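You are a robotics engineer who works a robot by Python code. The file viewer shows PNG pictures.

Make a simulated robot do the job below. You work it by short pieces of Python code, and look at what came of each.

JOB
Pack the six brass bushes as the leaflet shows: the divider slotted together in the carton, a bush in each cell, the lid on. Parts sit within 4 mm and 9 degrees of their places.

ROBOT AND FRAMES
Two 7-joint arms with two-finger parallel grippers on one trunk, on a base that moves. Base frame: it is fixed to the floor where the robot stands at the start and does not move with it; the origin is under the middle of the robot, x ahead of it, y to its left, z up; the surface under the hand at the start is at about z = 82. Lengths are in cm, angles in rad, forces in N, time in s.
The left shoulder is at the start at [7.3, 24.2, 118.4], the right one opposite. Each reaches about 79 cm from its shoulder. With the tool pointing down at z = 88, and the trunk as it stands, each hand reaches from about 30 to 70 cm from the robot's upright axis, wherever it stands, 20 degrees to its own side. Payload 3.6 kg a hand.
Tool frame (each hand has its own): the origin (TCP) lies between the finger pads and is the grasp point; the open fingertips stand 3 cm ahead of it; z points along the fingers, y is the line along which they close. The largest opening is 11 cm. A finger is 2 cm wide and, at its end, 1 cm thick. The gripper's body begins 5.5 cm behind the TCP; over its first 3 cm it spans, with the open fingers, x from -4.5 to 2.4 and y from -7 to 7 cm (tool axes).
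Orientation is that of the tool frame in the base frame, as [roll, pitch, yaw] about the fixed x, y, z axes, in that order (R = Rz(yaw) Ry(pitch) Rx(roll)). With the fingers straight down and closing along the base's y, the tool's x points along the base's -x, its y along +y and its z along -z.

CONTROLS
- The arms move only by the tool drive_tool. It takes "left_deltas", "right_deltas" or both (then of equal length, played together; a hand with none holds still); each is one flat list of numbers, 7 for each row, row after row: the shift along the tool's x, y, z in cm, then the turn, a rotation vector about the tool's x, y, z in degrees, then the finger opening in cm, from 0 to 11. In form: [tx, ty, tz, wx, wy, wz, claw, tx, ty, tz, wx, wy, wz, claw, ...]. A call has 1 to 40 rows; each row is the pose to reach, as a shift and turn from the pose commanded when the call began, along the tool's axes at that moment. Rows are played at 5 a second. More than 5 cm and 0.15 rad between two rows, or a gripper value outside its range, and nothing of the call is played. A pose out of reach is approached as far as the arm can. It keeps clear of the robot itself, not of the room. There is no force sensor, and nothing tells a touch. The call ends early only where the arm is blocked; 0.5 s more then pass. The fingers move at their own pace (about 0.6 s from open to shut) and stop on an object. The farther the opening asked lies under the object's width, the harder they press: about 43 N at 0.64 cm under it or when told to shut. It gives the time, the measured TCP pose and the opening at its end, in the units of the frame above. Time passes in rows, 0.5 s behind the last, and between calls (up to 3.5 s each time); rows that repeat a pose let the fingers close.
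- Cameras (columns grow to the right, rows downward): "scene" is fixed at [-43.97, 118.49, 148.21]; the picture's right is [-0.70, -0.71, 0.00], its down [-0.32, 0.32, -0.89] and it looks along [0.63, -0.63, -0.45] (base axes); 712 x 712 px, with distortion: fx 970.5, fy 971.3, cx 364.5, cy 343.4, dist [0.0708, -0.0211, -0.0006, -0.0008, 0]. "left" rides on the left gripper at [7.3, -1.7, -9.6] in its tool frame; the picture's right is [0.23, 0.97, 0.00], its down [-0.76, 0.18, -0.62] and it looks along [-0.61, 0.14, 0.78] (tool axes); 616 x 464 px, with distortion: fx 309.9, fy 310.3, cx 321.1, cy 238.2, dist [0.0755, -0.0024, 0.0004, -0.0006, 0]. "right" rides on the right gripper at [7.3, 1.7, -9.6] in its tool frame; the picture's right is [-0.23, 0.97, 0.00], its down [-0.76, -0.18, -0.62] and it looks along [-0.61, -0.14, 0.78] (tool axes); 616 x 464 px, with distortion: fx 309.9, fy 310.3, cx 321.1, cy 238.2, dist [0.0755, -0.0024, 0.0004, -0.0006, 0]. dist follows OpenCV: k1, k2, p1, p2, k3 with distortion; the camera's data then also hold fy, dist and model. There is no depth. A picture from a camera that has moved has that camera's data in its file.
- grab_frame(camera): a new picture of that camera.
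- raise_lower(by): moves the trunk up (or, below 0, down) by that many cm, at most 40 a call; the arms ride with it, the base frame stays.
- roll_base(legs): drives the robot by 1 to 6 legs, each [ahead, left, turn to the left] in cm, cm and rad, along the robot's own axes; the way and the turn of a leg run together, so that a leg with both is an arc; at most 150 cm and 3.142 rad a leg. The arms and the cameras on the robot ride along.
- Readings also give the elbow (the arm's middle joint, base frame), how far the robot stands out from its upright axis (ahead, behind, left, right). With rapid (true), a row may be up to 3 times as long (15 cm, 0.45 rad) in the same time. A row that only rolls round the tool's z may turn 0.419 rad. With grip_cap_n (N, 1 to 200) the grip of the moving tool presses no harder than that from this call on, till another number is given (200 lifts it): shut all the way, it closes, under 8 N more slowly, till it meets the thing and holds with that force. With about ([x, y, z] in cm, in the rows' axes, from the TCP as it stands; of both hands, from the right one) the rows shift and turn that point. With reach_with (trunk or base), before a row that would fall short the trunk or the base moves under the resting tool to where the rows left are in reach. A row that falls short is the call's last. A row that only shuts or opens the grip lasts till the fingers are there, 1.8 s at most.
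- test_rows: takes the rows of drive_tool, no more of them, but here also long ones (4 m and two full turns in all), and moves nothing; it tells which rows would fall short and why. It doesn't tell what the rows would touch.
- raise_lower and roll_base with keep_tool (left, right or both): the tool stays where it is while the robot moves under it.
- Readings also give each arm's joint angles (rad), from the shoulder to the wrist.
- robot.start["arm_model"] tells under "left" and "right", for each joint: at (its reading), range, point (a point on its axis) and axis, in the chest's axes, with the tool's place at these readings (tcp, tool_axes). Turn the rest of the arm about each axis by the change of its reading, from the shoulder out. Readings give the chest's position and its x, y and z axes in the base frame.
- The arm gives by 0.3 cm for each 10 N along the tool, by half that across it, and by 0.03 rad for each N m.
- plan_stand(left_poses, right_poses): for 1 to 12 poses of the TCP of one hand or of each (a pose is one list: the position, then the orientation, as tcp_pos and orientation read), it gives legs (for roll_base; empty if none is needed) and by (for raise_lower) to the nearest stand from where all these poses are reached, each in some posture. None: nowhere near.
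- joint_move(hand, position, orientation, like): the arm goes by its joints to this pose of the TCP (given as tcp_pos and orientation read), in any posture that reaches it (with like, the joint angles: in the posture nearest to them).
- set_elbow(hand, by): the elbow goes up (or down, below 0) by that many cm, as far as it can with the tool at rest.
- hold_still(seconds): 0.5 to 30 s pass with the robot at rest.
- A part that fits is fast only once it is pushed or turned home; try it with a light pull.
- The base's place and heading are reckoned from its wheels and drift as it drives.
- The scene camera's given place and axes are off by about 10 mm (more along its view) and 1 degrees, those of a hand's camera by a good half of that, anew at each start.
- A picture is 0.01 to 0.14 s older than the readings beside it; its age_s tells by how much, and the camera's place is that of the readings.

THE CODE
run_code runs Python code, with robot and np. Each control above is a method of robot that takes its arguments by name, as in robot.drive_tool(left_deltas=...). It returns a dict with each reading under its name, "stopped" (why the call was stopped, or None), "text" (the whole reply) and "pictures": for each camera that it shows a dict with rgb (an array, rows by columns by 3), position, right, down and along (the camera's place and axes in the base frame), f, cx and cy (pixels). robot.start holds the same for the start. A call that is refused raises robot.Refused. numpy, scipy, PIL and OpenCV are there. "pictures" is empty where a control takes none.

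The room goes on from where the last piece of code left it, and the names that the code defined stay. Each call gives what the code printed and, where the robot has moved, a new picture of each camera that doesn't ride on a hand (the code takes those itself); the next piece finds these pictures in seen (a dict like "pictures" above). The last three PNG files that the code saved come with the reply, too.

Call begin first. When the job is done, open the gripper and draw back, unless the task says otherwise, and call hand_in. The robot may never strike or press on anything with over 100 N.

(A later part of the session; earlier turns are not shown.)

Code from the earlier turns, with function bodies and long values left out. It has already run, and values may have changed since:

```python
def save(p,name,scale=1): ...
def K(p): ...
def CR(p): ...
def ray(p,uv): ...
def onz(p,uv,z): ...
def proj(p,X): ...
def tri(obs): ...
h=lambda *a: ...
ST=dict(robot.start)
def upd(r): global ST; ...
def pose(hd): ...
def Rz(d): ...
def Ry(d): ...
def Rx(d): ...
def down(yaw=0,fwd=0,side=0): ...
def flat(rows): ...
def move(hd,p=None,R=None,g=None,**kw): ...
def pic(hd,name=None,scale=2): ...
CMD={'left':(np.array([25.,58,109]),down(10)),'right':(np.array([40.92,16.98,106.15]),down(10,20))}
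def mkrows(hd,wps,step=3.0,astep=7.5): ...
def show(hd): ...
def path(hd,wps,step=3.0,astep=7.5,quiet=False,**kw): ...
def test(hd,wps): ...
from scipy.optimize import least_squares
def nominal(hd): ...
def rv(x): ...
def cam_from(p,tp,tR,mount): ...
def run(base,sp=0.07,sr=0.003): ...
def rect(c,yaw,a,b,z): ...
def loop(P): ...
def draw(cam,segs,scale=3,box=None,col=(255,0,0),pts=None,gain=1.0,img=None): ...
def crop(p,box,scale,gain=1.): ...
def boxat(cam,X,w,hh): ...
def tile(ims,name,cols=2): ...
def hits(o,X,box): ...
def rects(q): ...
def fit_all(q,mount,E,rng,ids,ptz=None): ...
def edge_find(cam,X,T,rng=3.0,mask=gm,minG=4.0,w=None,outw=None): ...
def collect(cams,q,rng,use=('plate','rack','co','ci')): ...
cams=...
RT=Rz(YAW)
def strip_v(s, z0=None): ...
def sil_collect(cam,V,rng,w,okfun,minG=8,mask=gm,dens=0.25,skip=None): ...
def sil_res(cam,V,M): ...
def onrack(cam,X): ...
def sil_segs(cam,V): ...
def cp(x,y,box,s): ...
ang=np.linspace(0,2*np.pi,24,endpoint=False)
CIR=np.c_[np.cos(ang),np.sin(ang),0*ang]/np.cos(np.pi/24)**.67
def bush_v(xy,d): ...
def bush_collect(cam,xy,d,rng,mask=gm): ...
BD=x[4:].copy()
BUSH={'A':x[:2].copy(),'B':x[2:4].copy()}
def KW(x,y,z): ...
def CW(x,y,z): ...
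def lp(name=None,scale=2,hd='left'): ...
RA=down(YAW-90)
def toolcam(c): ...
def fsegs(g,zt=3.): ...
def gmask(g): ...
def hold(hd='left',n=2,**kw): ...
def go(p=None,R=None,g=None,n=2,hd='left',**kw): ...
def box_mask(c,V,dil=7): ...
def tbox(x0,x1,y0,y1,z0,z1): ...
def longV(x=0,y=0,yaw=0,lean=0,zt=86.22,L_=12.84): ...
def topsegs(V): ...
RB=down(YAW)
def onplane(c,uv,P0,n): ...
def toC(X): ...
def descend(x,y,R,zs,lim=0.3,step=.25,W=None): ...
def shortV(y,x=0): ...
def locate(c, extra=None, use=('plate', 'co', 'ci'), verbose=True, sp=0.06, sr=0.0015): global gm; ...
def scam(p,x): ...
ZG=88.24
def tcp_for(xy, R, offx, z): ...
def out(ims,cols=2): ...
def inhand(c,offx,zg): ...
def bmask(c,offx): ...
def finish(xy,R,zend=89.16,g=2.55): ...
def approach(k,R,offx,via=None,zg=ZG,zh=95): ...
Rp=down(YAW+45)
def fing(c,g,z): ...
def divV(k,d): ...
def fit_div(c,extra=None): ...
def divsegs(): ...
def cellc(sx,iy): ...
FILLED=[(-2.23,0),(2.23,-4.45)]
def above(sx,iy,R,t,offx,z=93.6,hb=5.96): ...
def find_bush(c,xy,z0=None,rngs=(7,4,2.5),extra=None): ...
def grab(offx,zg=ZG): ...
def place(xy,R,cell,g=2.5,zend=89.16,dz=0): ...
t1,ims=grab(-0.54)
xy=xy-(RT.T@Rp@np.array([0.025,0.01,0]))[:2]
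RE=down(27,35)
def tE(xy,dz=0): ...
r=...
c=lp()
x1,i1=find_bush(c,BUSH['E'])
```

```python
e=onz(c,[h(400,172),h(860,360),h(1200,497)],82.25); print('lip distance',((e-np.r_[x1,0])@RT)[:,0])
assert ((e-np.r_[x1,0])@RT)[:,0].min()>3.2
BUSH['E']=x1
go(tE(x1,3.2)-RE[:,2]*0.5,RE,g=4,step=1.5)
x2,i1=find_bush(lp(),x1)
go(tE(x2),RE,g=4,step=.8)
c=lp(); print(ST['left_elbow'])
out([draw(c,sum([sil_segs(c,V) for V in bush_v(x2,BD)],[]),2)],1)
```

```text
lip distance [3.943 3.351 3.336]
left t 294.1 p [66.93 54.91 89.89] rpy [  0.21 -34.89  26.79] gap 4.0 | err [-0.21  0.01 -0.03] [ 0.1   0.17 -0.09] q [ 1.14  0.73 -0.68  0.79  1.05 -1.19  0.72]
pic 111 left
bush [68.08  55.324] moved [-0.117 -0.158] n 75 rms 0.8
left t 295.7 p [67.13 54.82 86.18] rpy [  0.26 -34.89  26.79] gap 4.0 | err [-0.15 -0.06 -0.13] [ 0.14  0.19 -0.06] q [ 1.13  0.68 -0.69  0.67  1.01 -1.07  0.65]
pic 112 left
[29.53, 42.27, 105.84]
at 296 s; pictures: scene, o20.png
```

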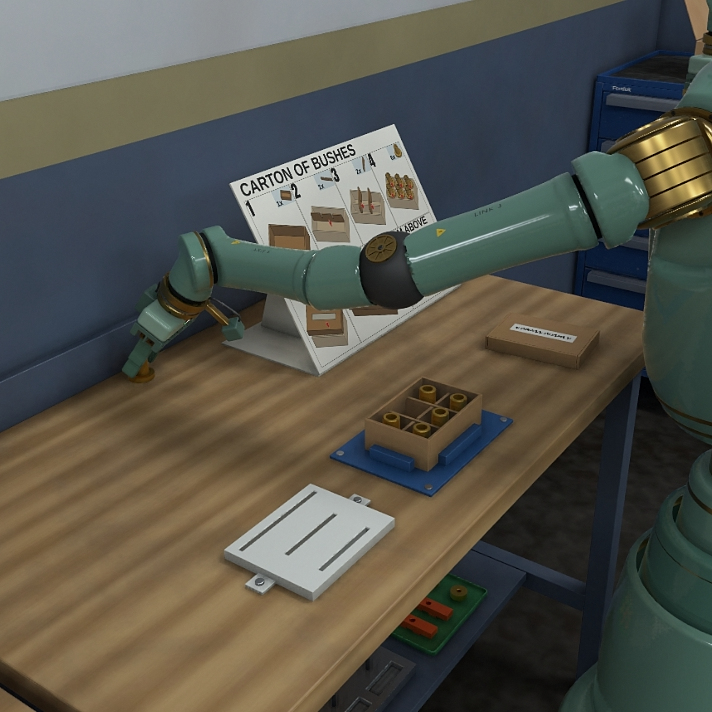

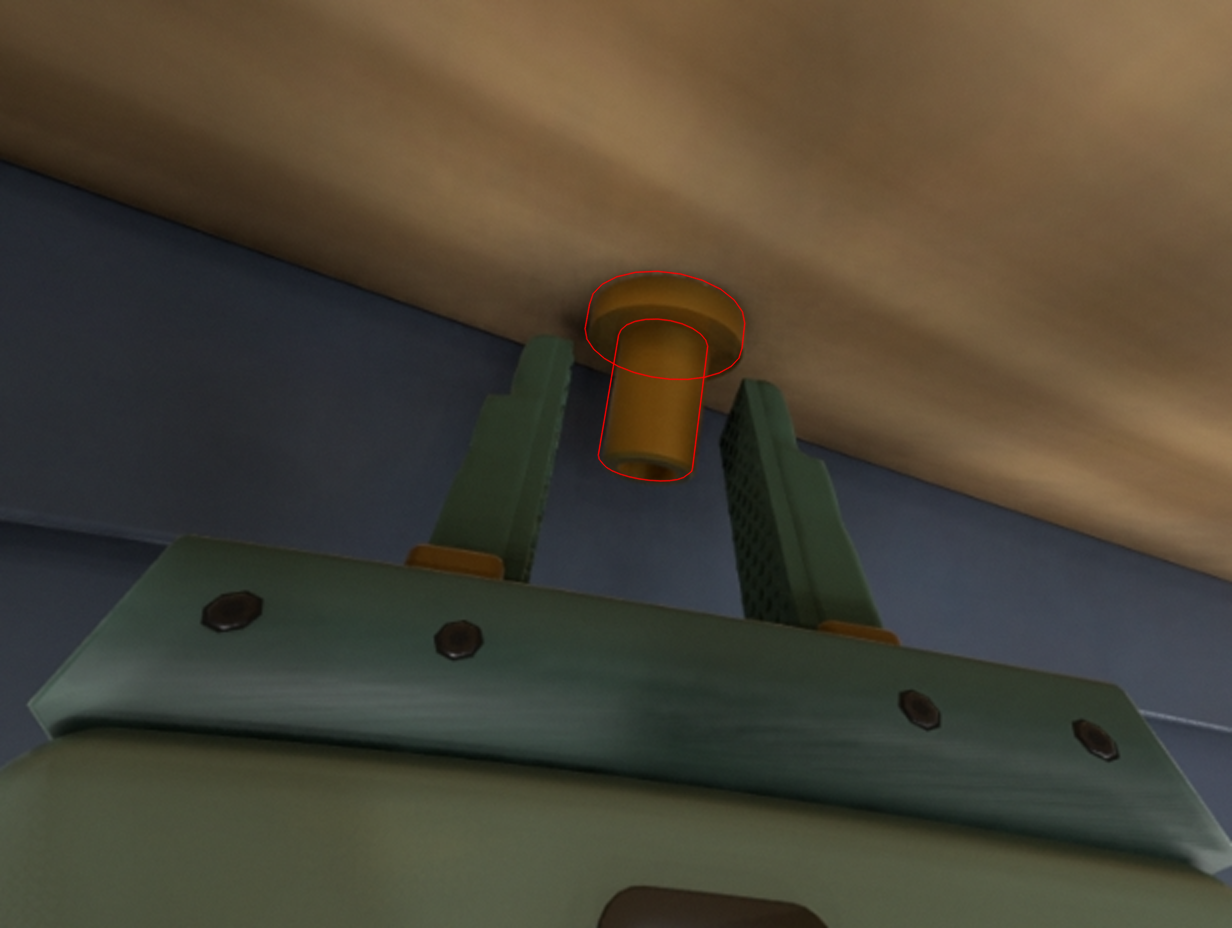

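```python
go(None,None,2.7,n=1,grip_cap_n=30,quiet=True)
go(None,None,0.0,n=6); assert 1.9<ST['left_finger_gap']<2.3
ca=lp()
NP=np.array([50.,56.])
path('left',[(tE(x2,1.0),RE),(tE(x2-[2,.5],2),RE)],step=.7)
cb=lp()
go(tE(NP,2),RE,step=2)
go(tE(NP,0.3),RE,step=.5,n=1)
go(tE(NP,-0.08),RE,step=.2,n=2)
cc_=lp()
path('left',[(None,None,2.6),(None,None,3.2),(None,None,4.5),(None,None,4.5)])
cd=lp()
out([crop(c,(240,100,440,280),3.5,1.3) for c in(ca,cb,cc_,cd)])
```

```text
left t 298.5 p [67.19 54.96 86.36] rpy [  0.21 -34.89  26.91] gap 2.14 | err [-0.09  0.08  0.05] [0.1  0.17 0.02] q [ 1.13  0.68 -0.69  0.67  1.01 -1.07  0.65]
pic 113 left
left t 300.2 p [65.22 54.34 88.43] rpy [  0.26 -34.89  26.79] gap 2.14 | err [-0.06 -0.04  0.12] [ 0.14  0.19 -0.06] q [ 1.04  0.79 -0.66  0.94  1.04 -1.21  0.8 ]
pic 114 left
left t 302.6 p [49.11 55.71 88.35] rpy [  0.21 -34.72  26.79] gap 2.14 | err [-0.09  0.16  0.04] [ 0.02  0.33 -0.09] q [ 0.46  1.39 -0.61  1.71  1.13 -1.04  1.23]
left t 303.7 p [49.18 55.4  86.67] rpy [  0.21 -35.01  26.79] gap 2.14 | err [-0.02 -0.15  0.06] [ 0.15  0.07 -0.09] q [ 0.45  1.36 -0.62  1.68  1.09 -1.02  1.23]
left t 304.6 p [49.02 55.5  86.41] rpy [  0.21 -35.01  26.79] gap 2.14 | err [-0.18 -0.05  0.18] [ 0.15  0.07 -0.09] q [ 0.45  1.35 -0.62  1.67  1.08 -1.01  1.23]
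pic 115 left
left t 306.4 p [49.04 55.51 86.39] rpy [  0.21 -34.66  26.79] gap 4.54 | err [-0.16 -0.04  0.16] [-0.    0.38 -0.09] q [ 0.45  1.35 -0.62  1.67  1.08 -1.01  1.23]
pic 116 left
at 306 s; pictures: scene, o21.png
```

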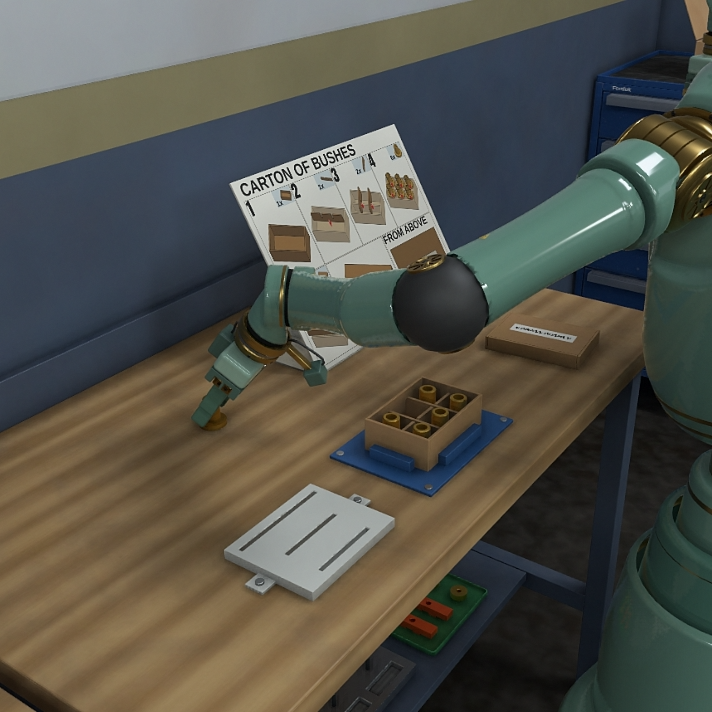

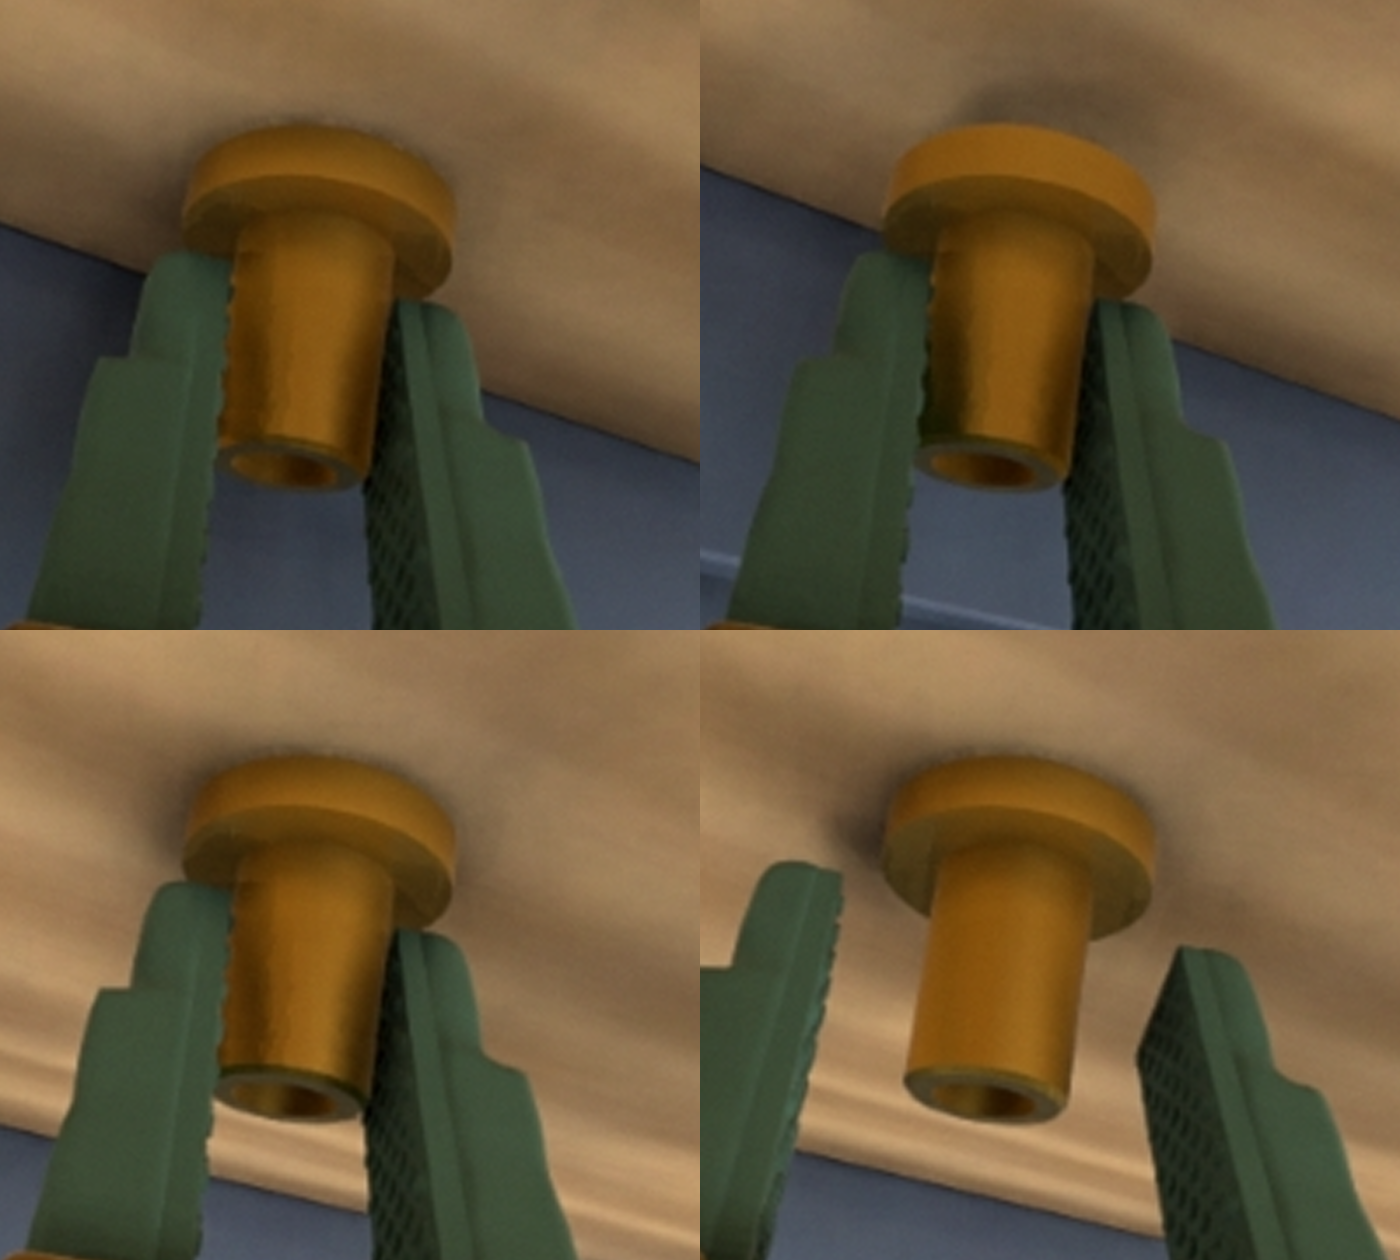

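```python
go(tE(NP,7),RE,step=1.5,n=0)
BUSH['E']=NP.copy()
r=test('left',[(np.r_[NP,95],RB),(np.r_[NP,88.2],RB),(np.r_[NP,96],RB),(CW(2.23,0,96),RB),(CW(2.23,0,89),RB)])
assert 'every row' in r['text']
ims=approach('E',RB,0)
out(ims)
```

```text
left t 308.0 p [49.17 55.61 93.31] rpy [  0.21 -34.66  26.79] gap 4.54 | err [-0.03  0.06 -0.  ] [-0.    0.38 -0.09] q [ 0.52  1.46 -0.57  1.77  1.26 -1.14  1.23]
every row is in reach
left t 309.7 p [49.86 55.97 95.01] rpy [ 0.09  0.   10.35] gap 5.04 | err [-0.15  0.    0.01] [ 0.09  0.02 -0.34] q [ 1.07  1.09 -0.66  1.18  1.93 -2.17  0.86]
pic 117 left
bush [50.22  55.969] moved [ 0.22  -0.031] n 40 rms 0.37
left t 311.4 p [50.13 55.98 90.51] rpy [ 0.38  0.06 10.58] gap 5.04 | err [-0.1   0.05  0.01] [ 0.36  0.13 -0.11] q [ 0.99  1.05 -0.65  1.13  1.82 -2.02  0.76]
pic 118 left
bush [50.193 56.022] moved [-0.027  0.053] n 43 rms 0.28
left t 312.5 p [50.06 55.95 88.4 ] rpy [ 0.38  0.06 10.46] gap 5.04 | err [-0.14 -0.04  0.16] [ 0.36  0.13 -0.23] q [ 0.96  1.02 -0.65  1.09  1.77 -1.96  0.7 ]
pic 119 left
bush [50.138 56.004] moved [-0.054 -0.018] n 52 rms 0.36
at 313 s; pictures: scene, o22.png
```

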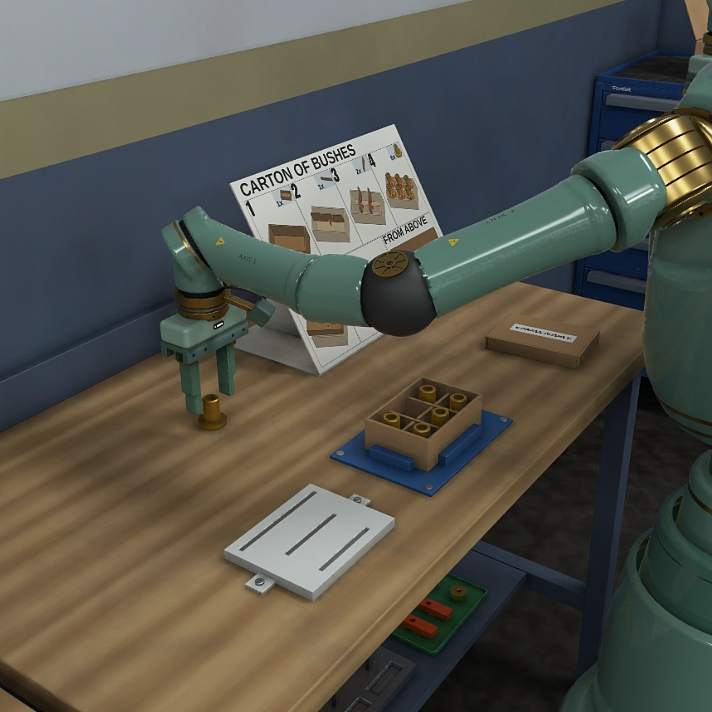

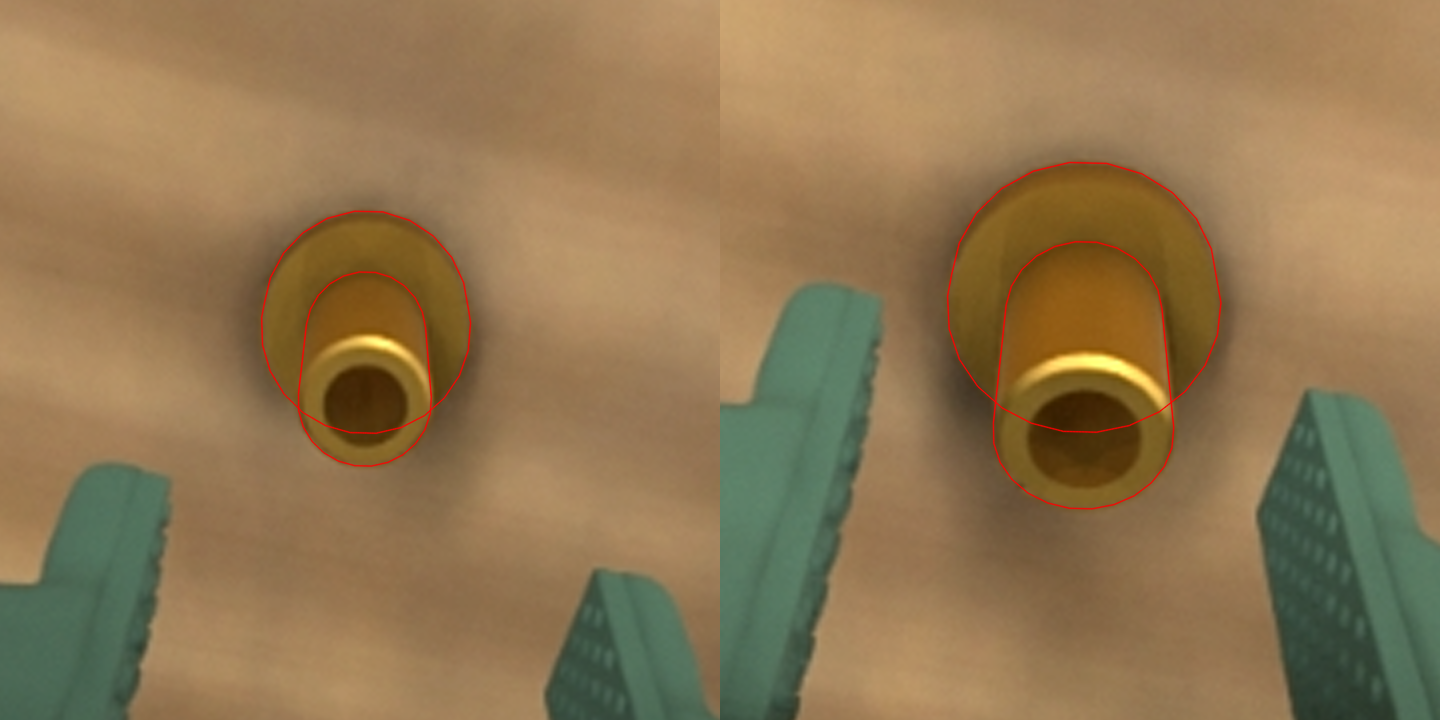

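```python
t1,ims=grab(0)
xy,c=above(1,0,RB,t1,0)
out(ims+[draw(c,divsegs(),2.4,(180,0,480,300),gain=1.4),draw(c,[],4,(250,70,430,250),gain=1.2)])
```

```text
left t 316.0 p [50.13 56.09 88.23] rpy [ 0.26  0.17 10.46] gap 2.05 | err [-0.07  0.1  -0.01] [ 0.23  0.22 -0.23] q [ 0.96  1.02 -0.65  1.09  1.77 -1.96  0.7 ]
pic 120 left
in hand: flange [-0.024 -0.01 ] tube [-0.055  0.01 ] n [29, 6] rms 0.14 gap 2.05
left t 317.1 p [50.07 55.94 89.86] rpy [ 0.26  0.17 10.58] gap 2.05 | err [-0.13 -0.05  0.12] [ 0.23  0.22 -0.11] q [ 0.98  1.04 -0.65  1.11  1.8  -2.    0.74]
pic 121 left
in hand: flange [-0.024 -0.008] tube [-0.058  0.017] n [29, 6] rms 0.53 gap 2.05
left t 322.3 p [29.66 39.37 93.68] rpy [ 0.26  0.17 10.46] gap 2.05 | err [-0.08 -0.02  0.08] [ 0.23  0.22 -0.23] q [ 0.68  1.74 -0.84  2.39  1.88 -1.49  1.35]
pic 122 left
locate n 97 rms 0.11 hand err [-0.01 -0.03  0.08] [ 0.    0.06 -0.1 ] carton [ 0.03 -0.03] 0.95 REL [-0.05 -0.03  0.08] -1.06
  div L [-0.02 -0.47] 48;  div R [-2.25  0.7 ] 40;  div F [ 2.24 -0.57] 37;
cell size 4.09 4.04 centre 2.22 -0.0
flange at [ 2.18 -0.03 87.72]
at 322 s; pictures: scene, o23.png
```

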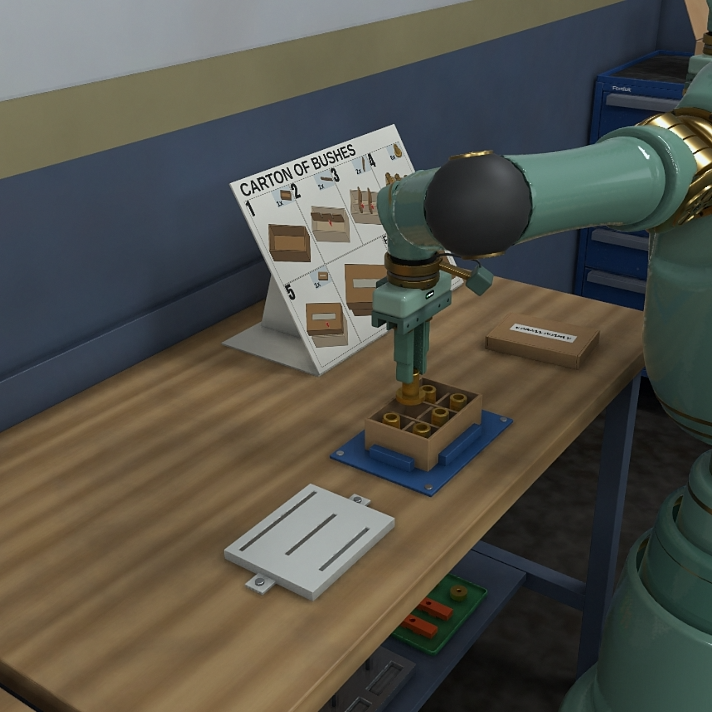

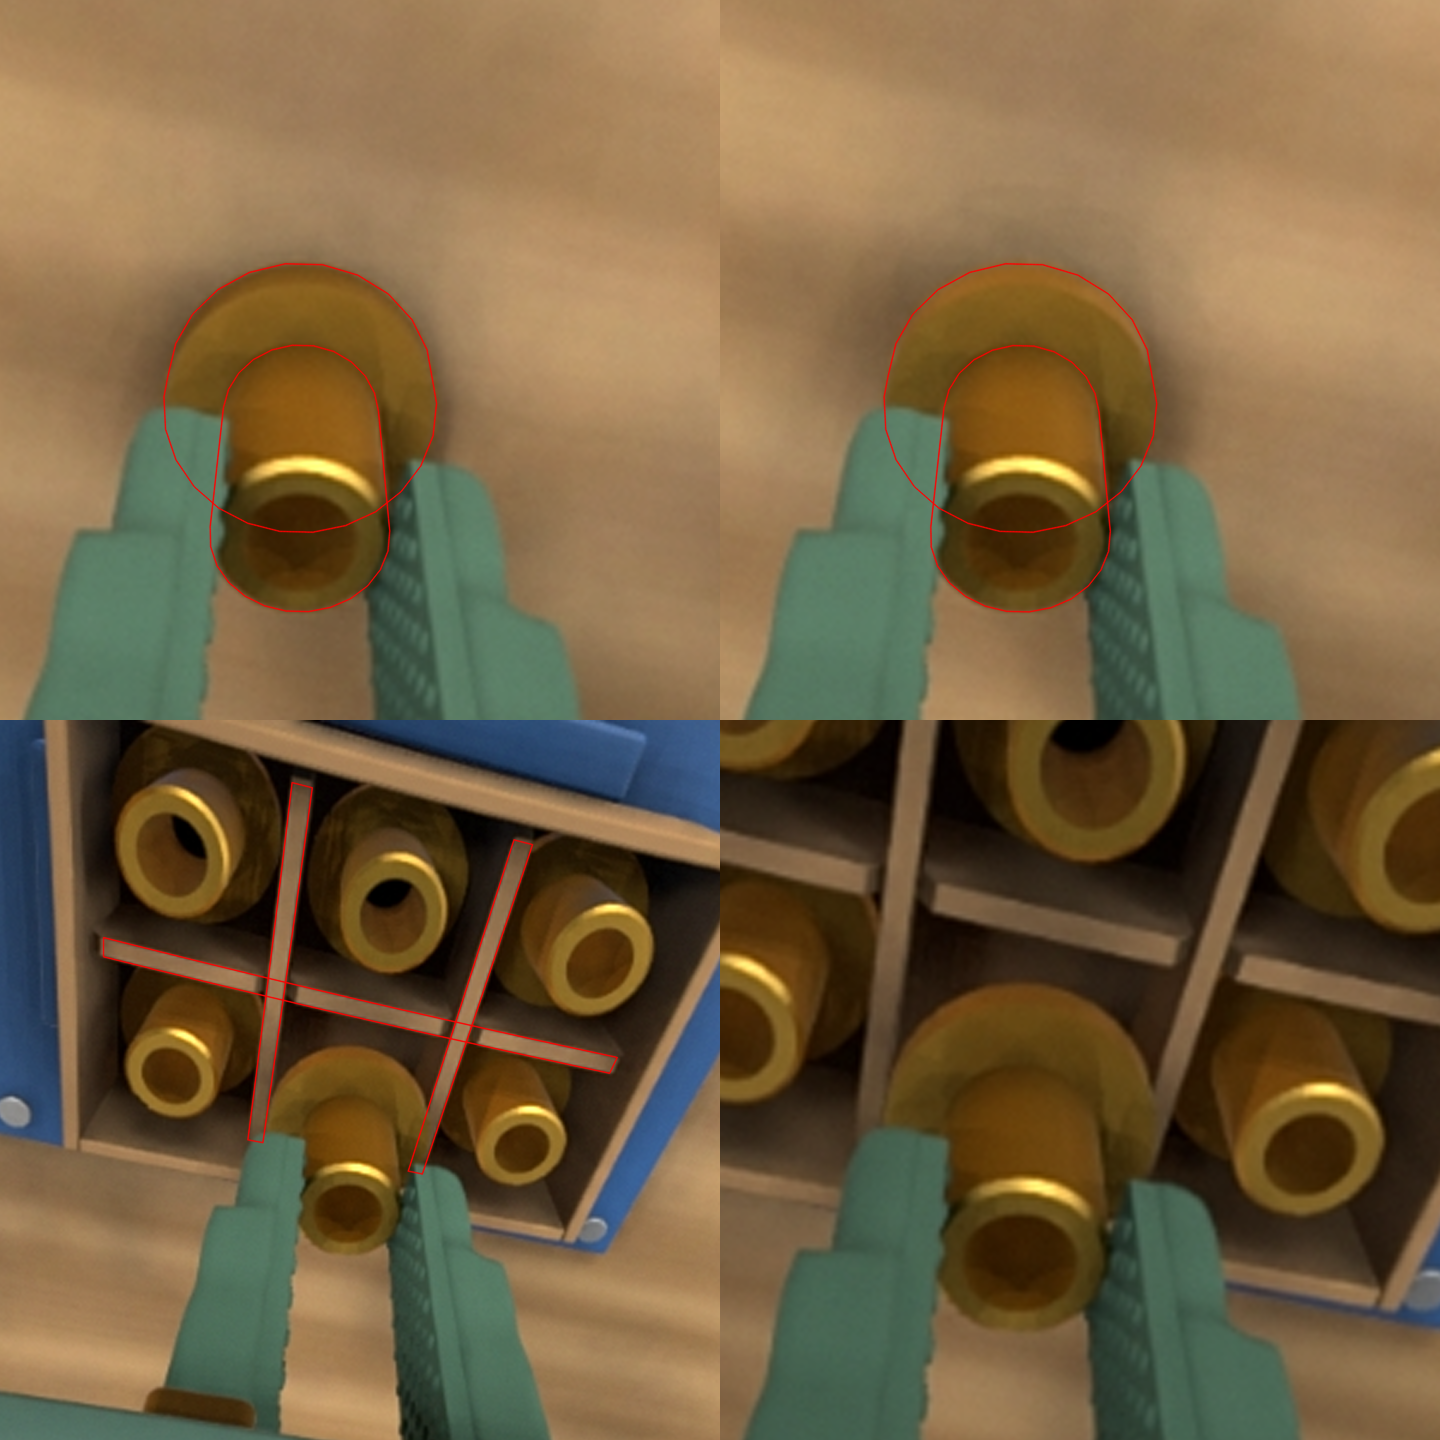

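```python
place(xy,RB,(2.23,0.0),g=2.55)
```

```text
93.2 lag [-0.07  0.01  0.05] gap 2.05
92.7 lag [-0.16 -0.05  0.05] gap 2.05
92.3 lag [-0.05  0.   -0.08] gap 2.05
91.9 lag [-0.14 -0.08 -0.14] gap 2.05
91.5 lag [-0.2   0.05  0.11] gap 2.05
90.6 lag [-0.14 -0.04 -0.05] gap 2.05
89.8 lag [-0.16  0.15  0.17] gap 2.05
89.4 lag [-0.19 -0.02 -0.04] gap 2.05
89.16 lag [-0.15  0.01  0.02] gap 2.05
pic 123 left
left t 330.6 p [29.66 39.41 89.16] rpy [ 0.26  0.17 10.58] gap 2.55 | err [-0.12 -0.03  0.  ] [ 0.23  0.22 -0.11] q [ 0.61  1.67 -0.92  2.34  1.71 -1.41  1.34]
pic 124 left
left t 332.7 p [29.61 39.34 96.01] rpy [ 0.38  0.17 10.46] gap 4.96 | err [-0.17 -0.1   0.01] [ 0.34  0.24 -0.23] q [ 0.68  1.78 -0.76  2.4   1.98 -1.54  1.35]
pic 125 left
locate n 126 rms 0.12 hand err [-0.09 -0.05  0.07] [ 0.08  0.04 -0.18] carton [-0.   -0.04] 0.86 REL [-0.08 -0.04  0.07] -1.04
left t 333.3 p [28.45 39.18 96.02] rpy [ 0.38  0.06 10.58] gap 8.97 | err [-0.1   0.01  0.02] [ 0.36  0.13 -0.11] q [ 0.72  1.83 -0.81  2.45  1.97 -1.5   1.34]
pic 126 left
locate n 92 rms 0.09 hand err [-0.01 -0.02  0.11] [ 0.01  0.02 -0.11] carton [ 0.02 -0.02] 0.94 REL [-0.03 -0.02  0.11] -1.06
  div L [-0.02 -0.46] 48;  div R [-2.25  0.78] 52;  div F [ 2.24 -0.58] 52;
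at 333 s; pictures: scene, o24.png
```

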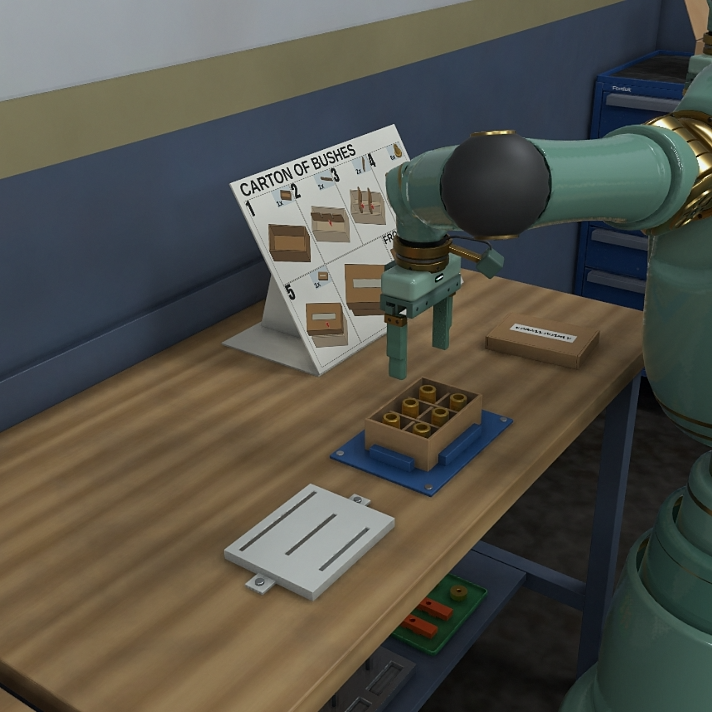

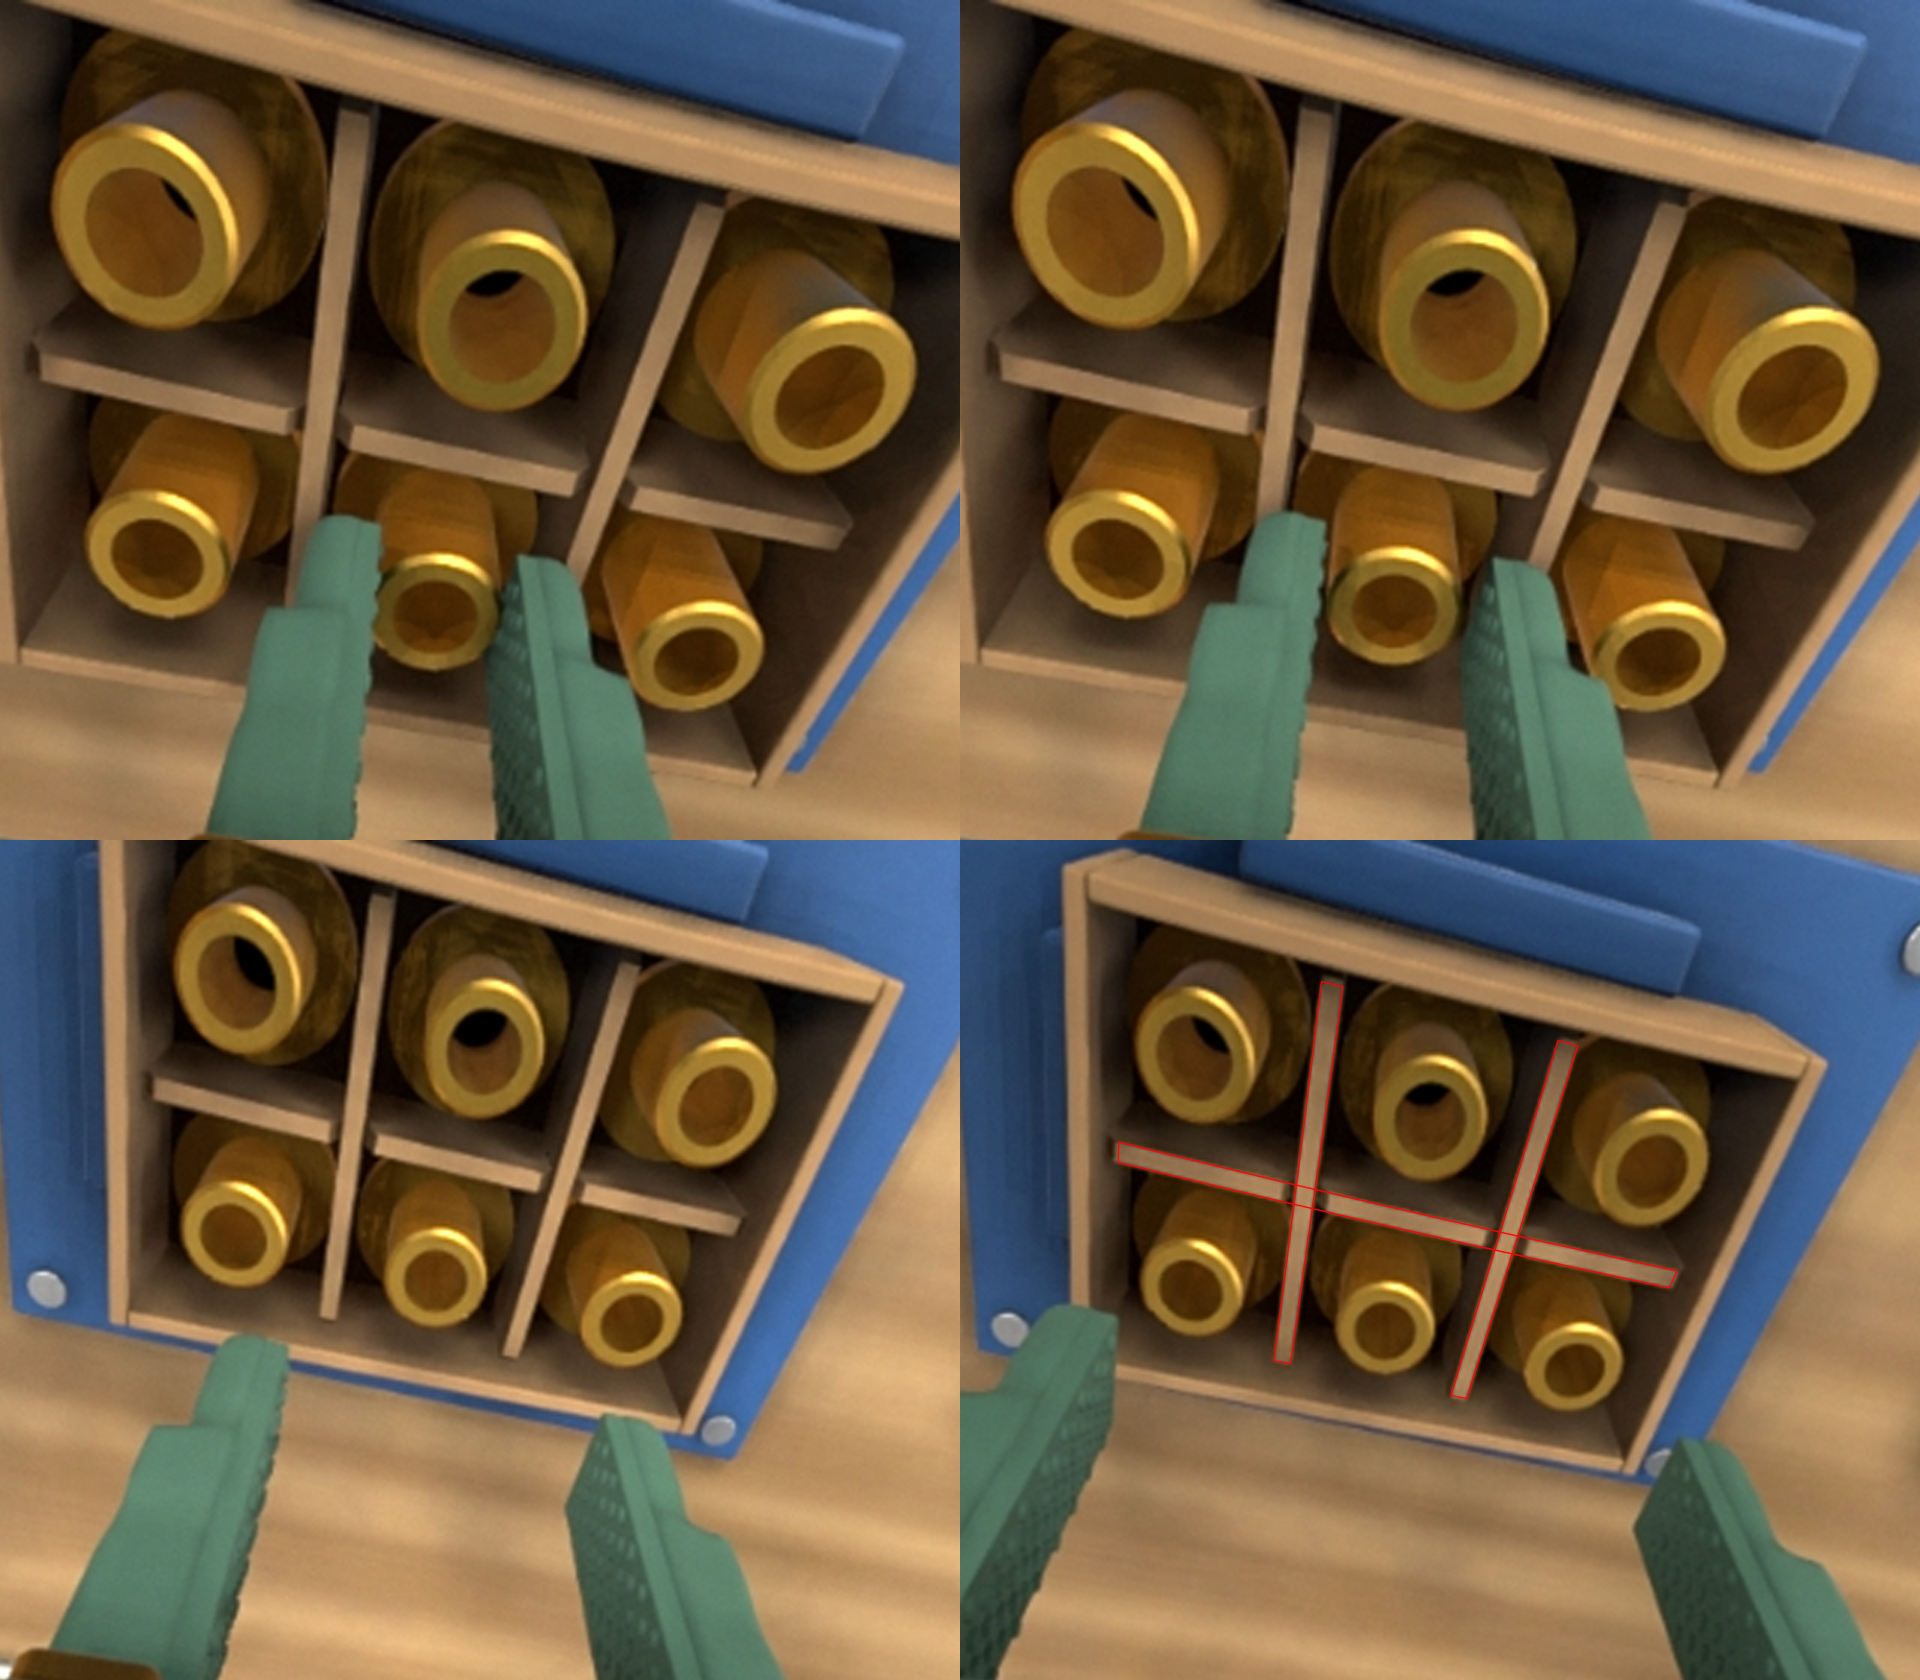

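```python
cA=locate(cams[126])
r=upd(robot.raise_lower(by=10))
for hd in('left','right'): CMD[hd]=(CMD[hd][0]+[0,0,10],CMD[hd][1]); show(hd)
go(CW(1,3,96),RA,g=11,n=3)
cB=locate(lp())
def bore_fit(cell):
    x=np.r_[CW(*cell,86.87),0.68]
    for rng in(5,2.5):
        M=[]
        for c in(cA,cB):
            X=x[:3]+CIR*x[3]; T=np.c_[-CIR[:,1],CIR[:,0],0*ang]
            uv,n,ok=edge_find(c,X,T,rng,mask=gmask(c['gap']),minG=4,w=(.3,1,0),outw=CIR); M.append((c,uv,n,ok))
        so=least_squares(lambda x:np.concatenate([((proj(c,x[:3]+CIR*x[3])-uv)*n).sum(1)[ok]/.3 for c,uv,n,ok in M]),x,loss='soft_l1'); x=so.x
    print(cell,toC(x[:3]).round(2),x[3].round(2),len(so.fun)); return x
BX=[bore_fit(cl) for cl in FILLED]
segs=sum([loop(x[:3]+CIR*x[3]) for x in BX],[])
fit_div(cB)
out([draw(cA,segs,3,(180,0,480,280),gain=1.4),draw(cB,segs+divsegs(),3,(150,0,450,280),gain=1.4)])
```

```text
locate n 92 rms 0.09 hand err [-0.01 -0.02  0.11] [ 0.01  0.02 -0.11] carton [ 0.02 -0.02] 0.94 REL [-0.03 -0.02  0.11] -1.06
left t 335.0 p [ 28.46  39.23 105.99] rpy [-0.02  0.   10.69] gap 8.97 | err [-0.09  0.06 -0.01] [-0.02 -0.    0.  ] q [ 0.05  1.96 -0.34  2.36  1.95 -1.23  1.24]
right t 335.0 p [ 32.01 -36.03 119.84] rpy [-0.09  0.23 -9.83] gap 10.96 | err [ 0.01 -0.03 -0.16] [-0.05  0.24  0.17] q [ 1.58  1.42 -1.1   2.23  2.76 -2.43  1.96]
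left t 338.2 p [27.88 42.22 96.07] rpy [ -0.15   0.23 -79.5 ] gap 10.98 | err [-0.12  0.1   0.07] [ 0.2   0.19 -0.19] q [ 0.02  1.69 -0.53  2.21  1.63 -1.22 -0.36]
pic 127 left
locate n 102 rms 0.09 hand err [-0.15  0.    0.07] [ 0.03  0.07 -0.23] carton [ 0.01 -0.  ] 0.84 REL [-0.12 -0.01  0.07] -1.07
(-2.23, 0) [-2.23 -0.05 87.11] 0.68 48
(2.23, -4.45) [ 2.17 -4.34 87.1 ] 0.68 46
(-2.23, 4.45) [-2.23  4.49 87.08] 0.68 48
(-2.23, -4.45) [-2.32 -4.58 87.12] 0.68 44
(2.23, 4.45) [ 2.22  4.47 87.07] 0.68 45
(2.23, 0.0) [ 2.18 -0.01 87.09] 0.68 43
  div L [-0.04 -0.47] 48;  div R [-2.3   0.85] 52;  div F [ 2.21 -0.55] 52;
at 338 s; pictures: scene, o25.png
```

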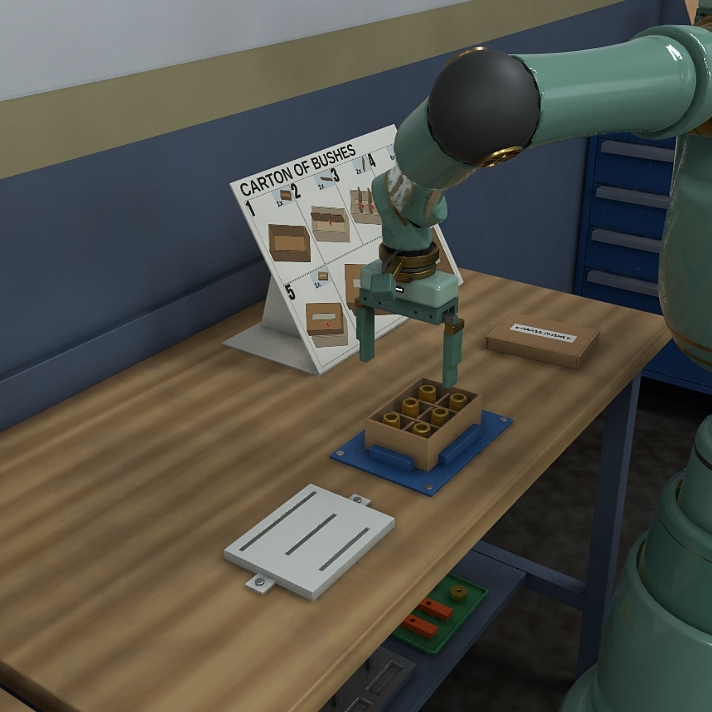

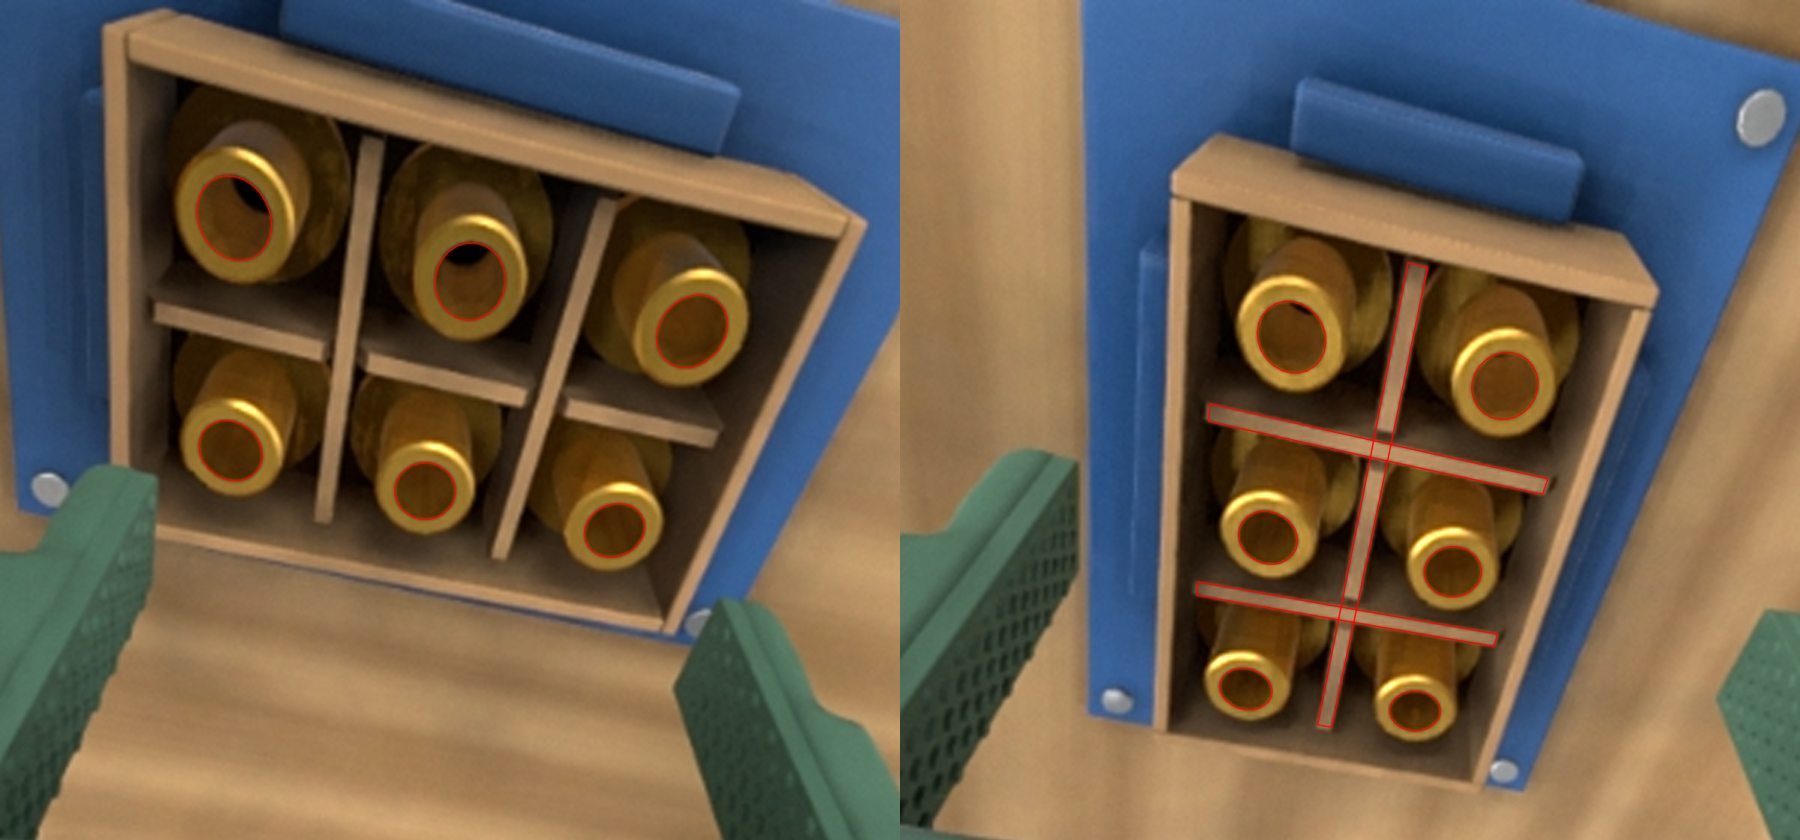

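```python
r=test('left',[((34,12,98),down(-70)),((34,7,98),down(20))])
go((33,10,97),down(-70),g=11); LID=[lp()]
go((33,8,97),down(-25),g=11); LID.append(lp())
go((32,7,97),down(20),g=11); LID.append(lp())
tile([crop(c,(170,0,470,260),3,1.3) for c in LID],'lid2.png')
```

```text
every row is in reach
left t 341.2 p [32.9   9.83 96.96] rpy [  0.21   0.23 -70.16] gap 10.98 | err [-0.1  -0.17 -0.04] [ 0.29 -0.12 -0.16] q [ 0.85  0.51 -1.16  2.14  1.88 -2.42  1.09]
pic 128 left
left t 343.1 p [32.88  7.89 97.02] rpy [  0.26   0.29 -24.9 ] gap 10.98 | err [-0.12 -0.11  0.02] [0.36 0.15 0.1 ] q [ 0.95  0.47 -1.27  2.1   1.86 -2.31  1.88]
pic 129 left
left t 345.0 p [31.89  6.96 96.91] rpy [ 0.32 -0.06 19.86] gap 10.98 | err [-0.11 -0.04 -0.09] [ 0.32  0.06 -0.14] q [ 1.02  0.46 -1.37  2.12  1.84 -2.22  2.69]
pic 130 left
at 345 s; pictures: scene, lid2.png
```

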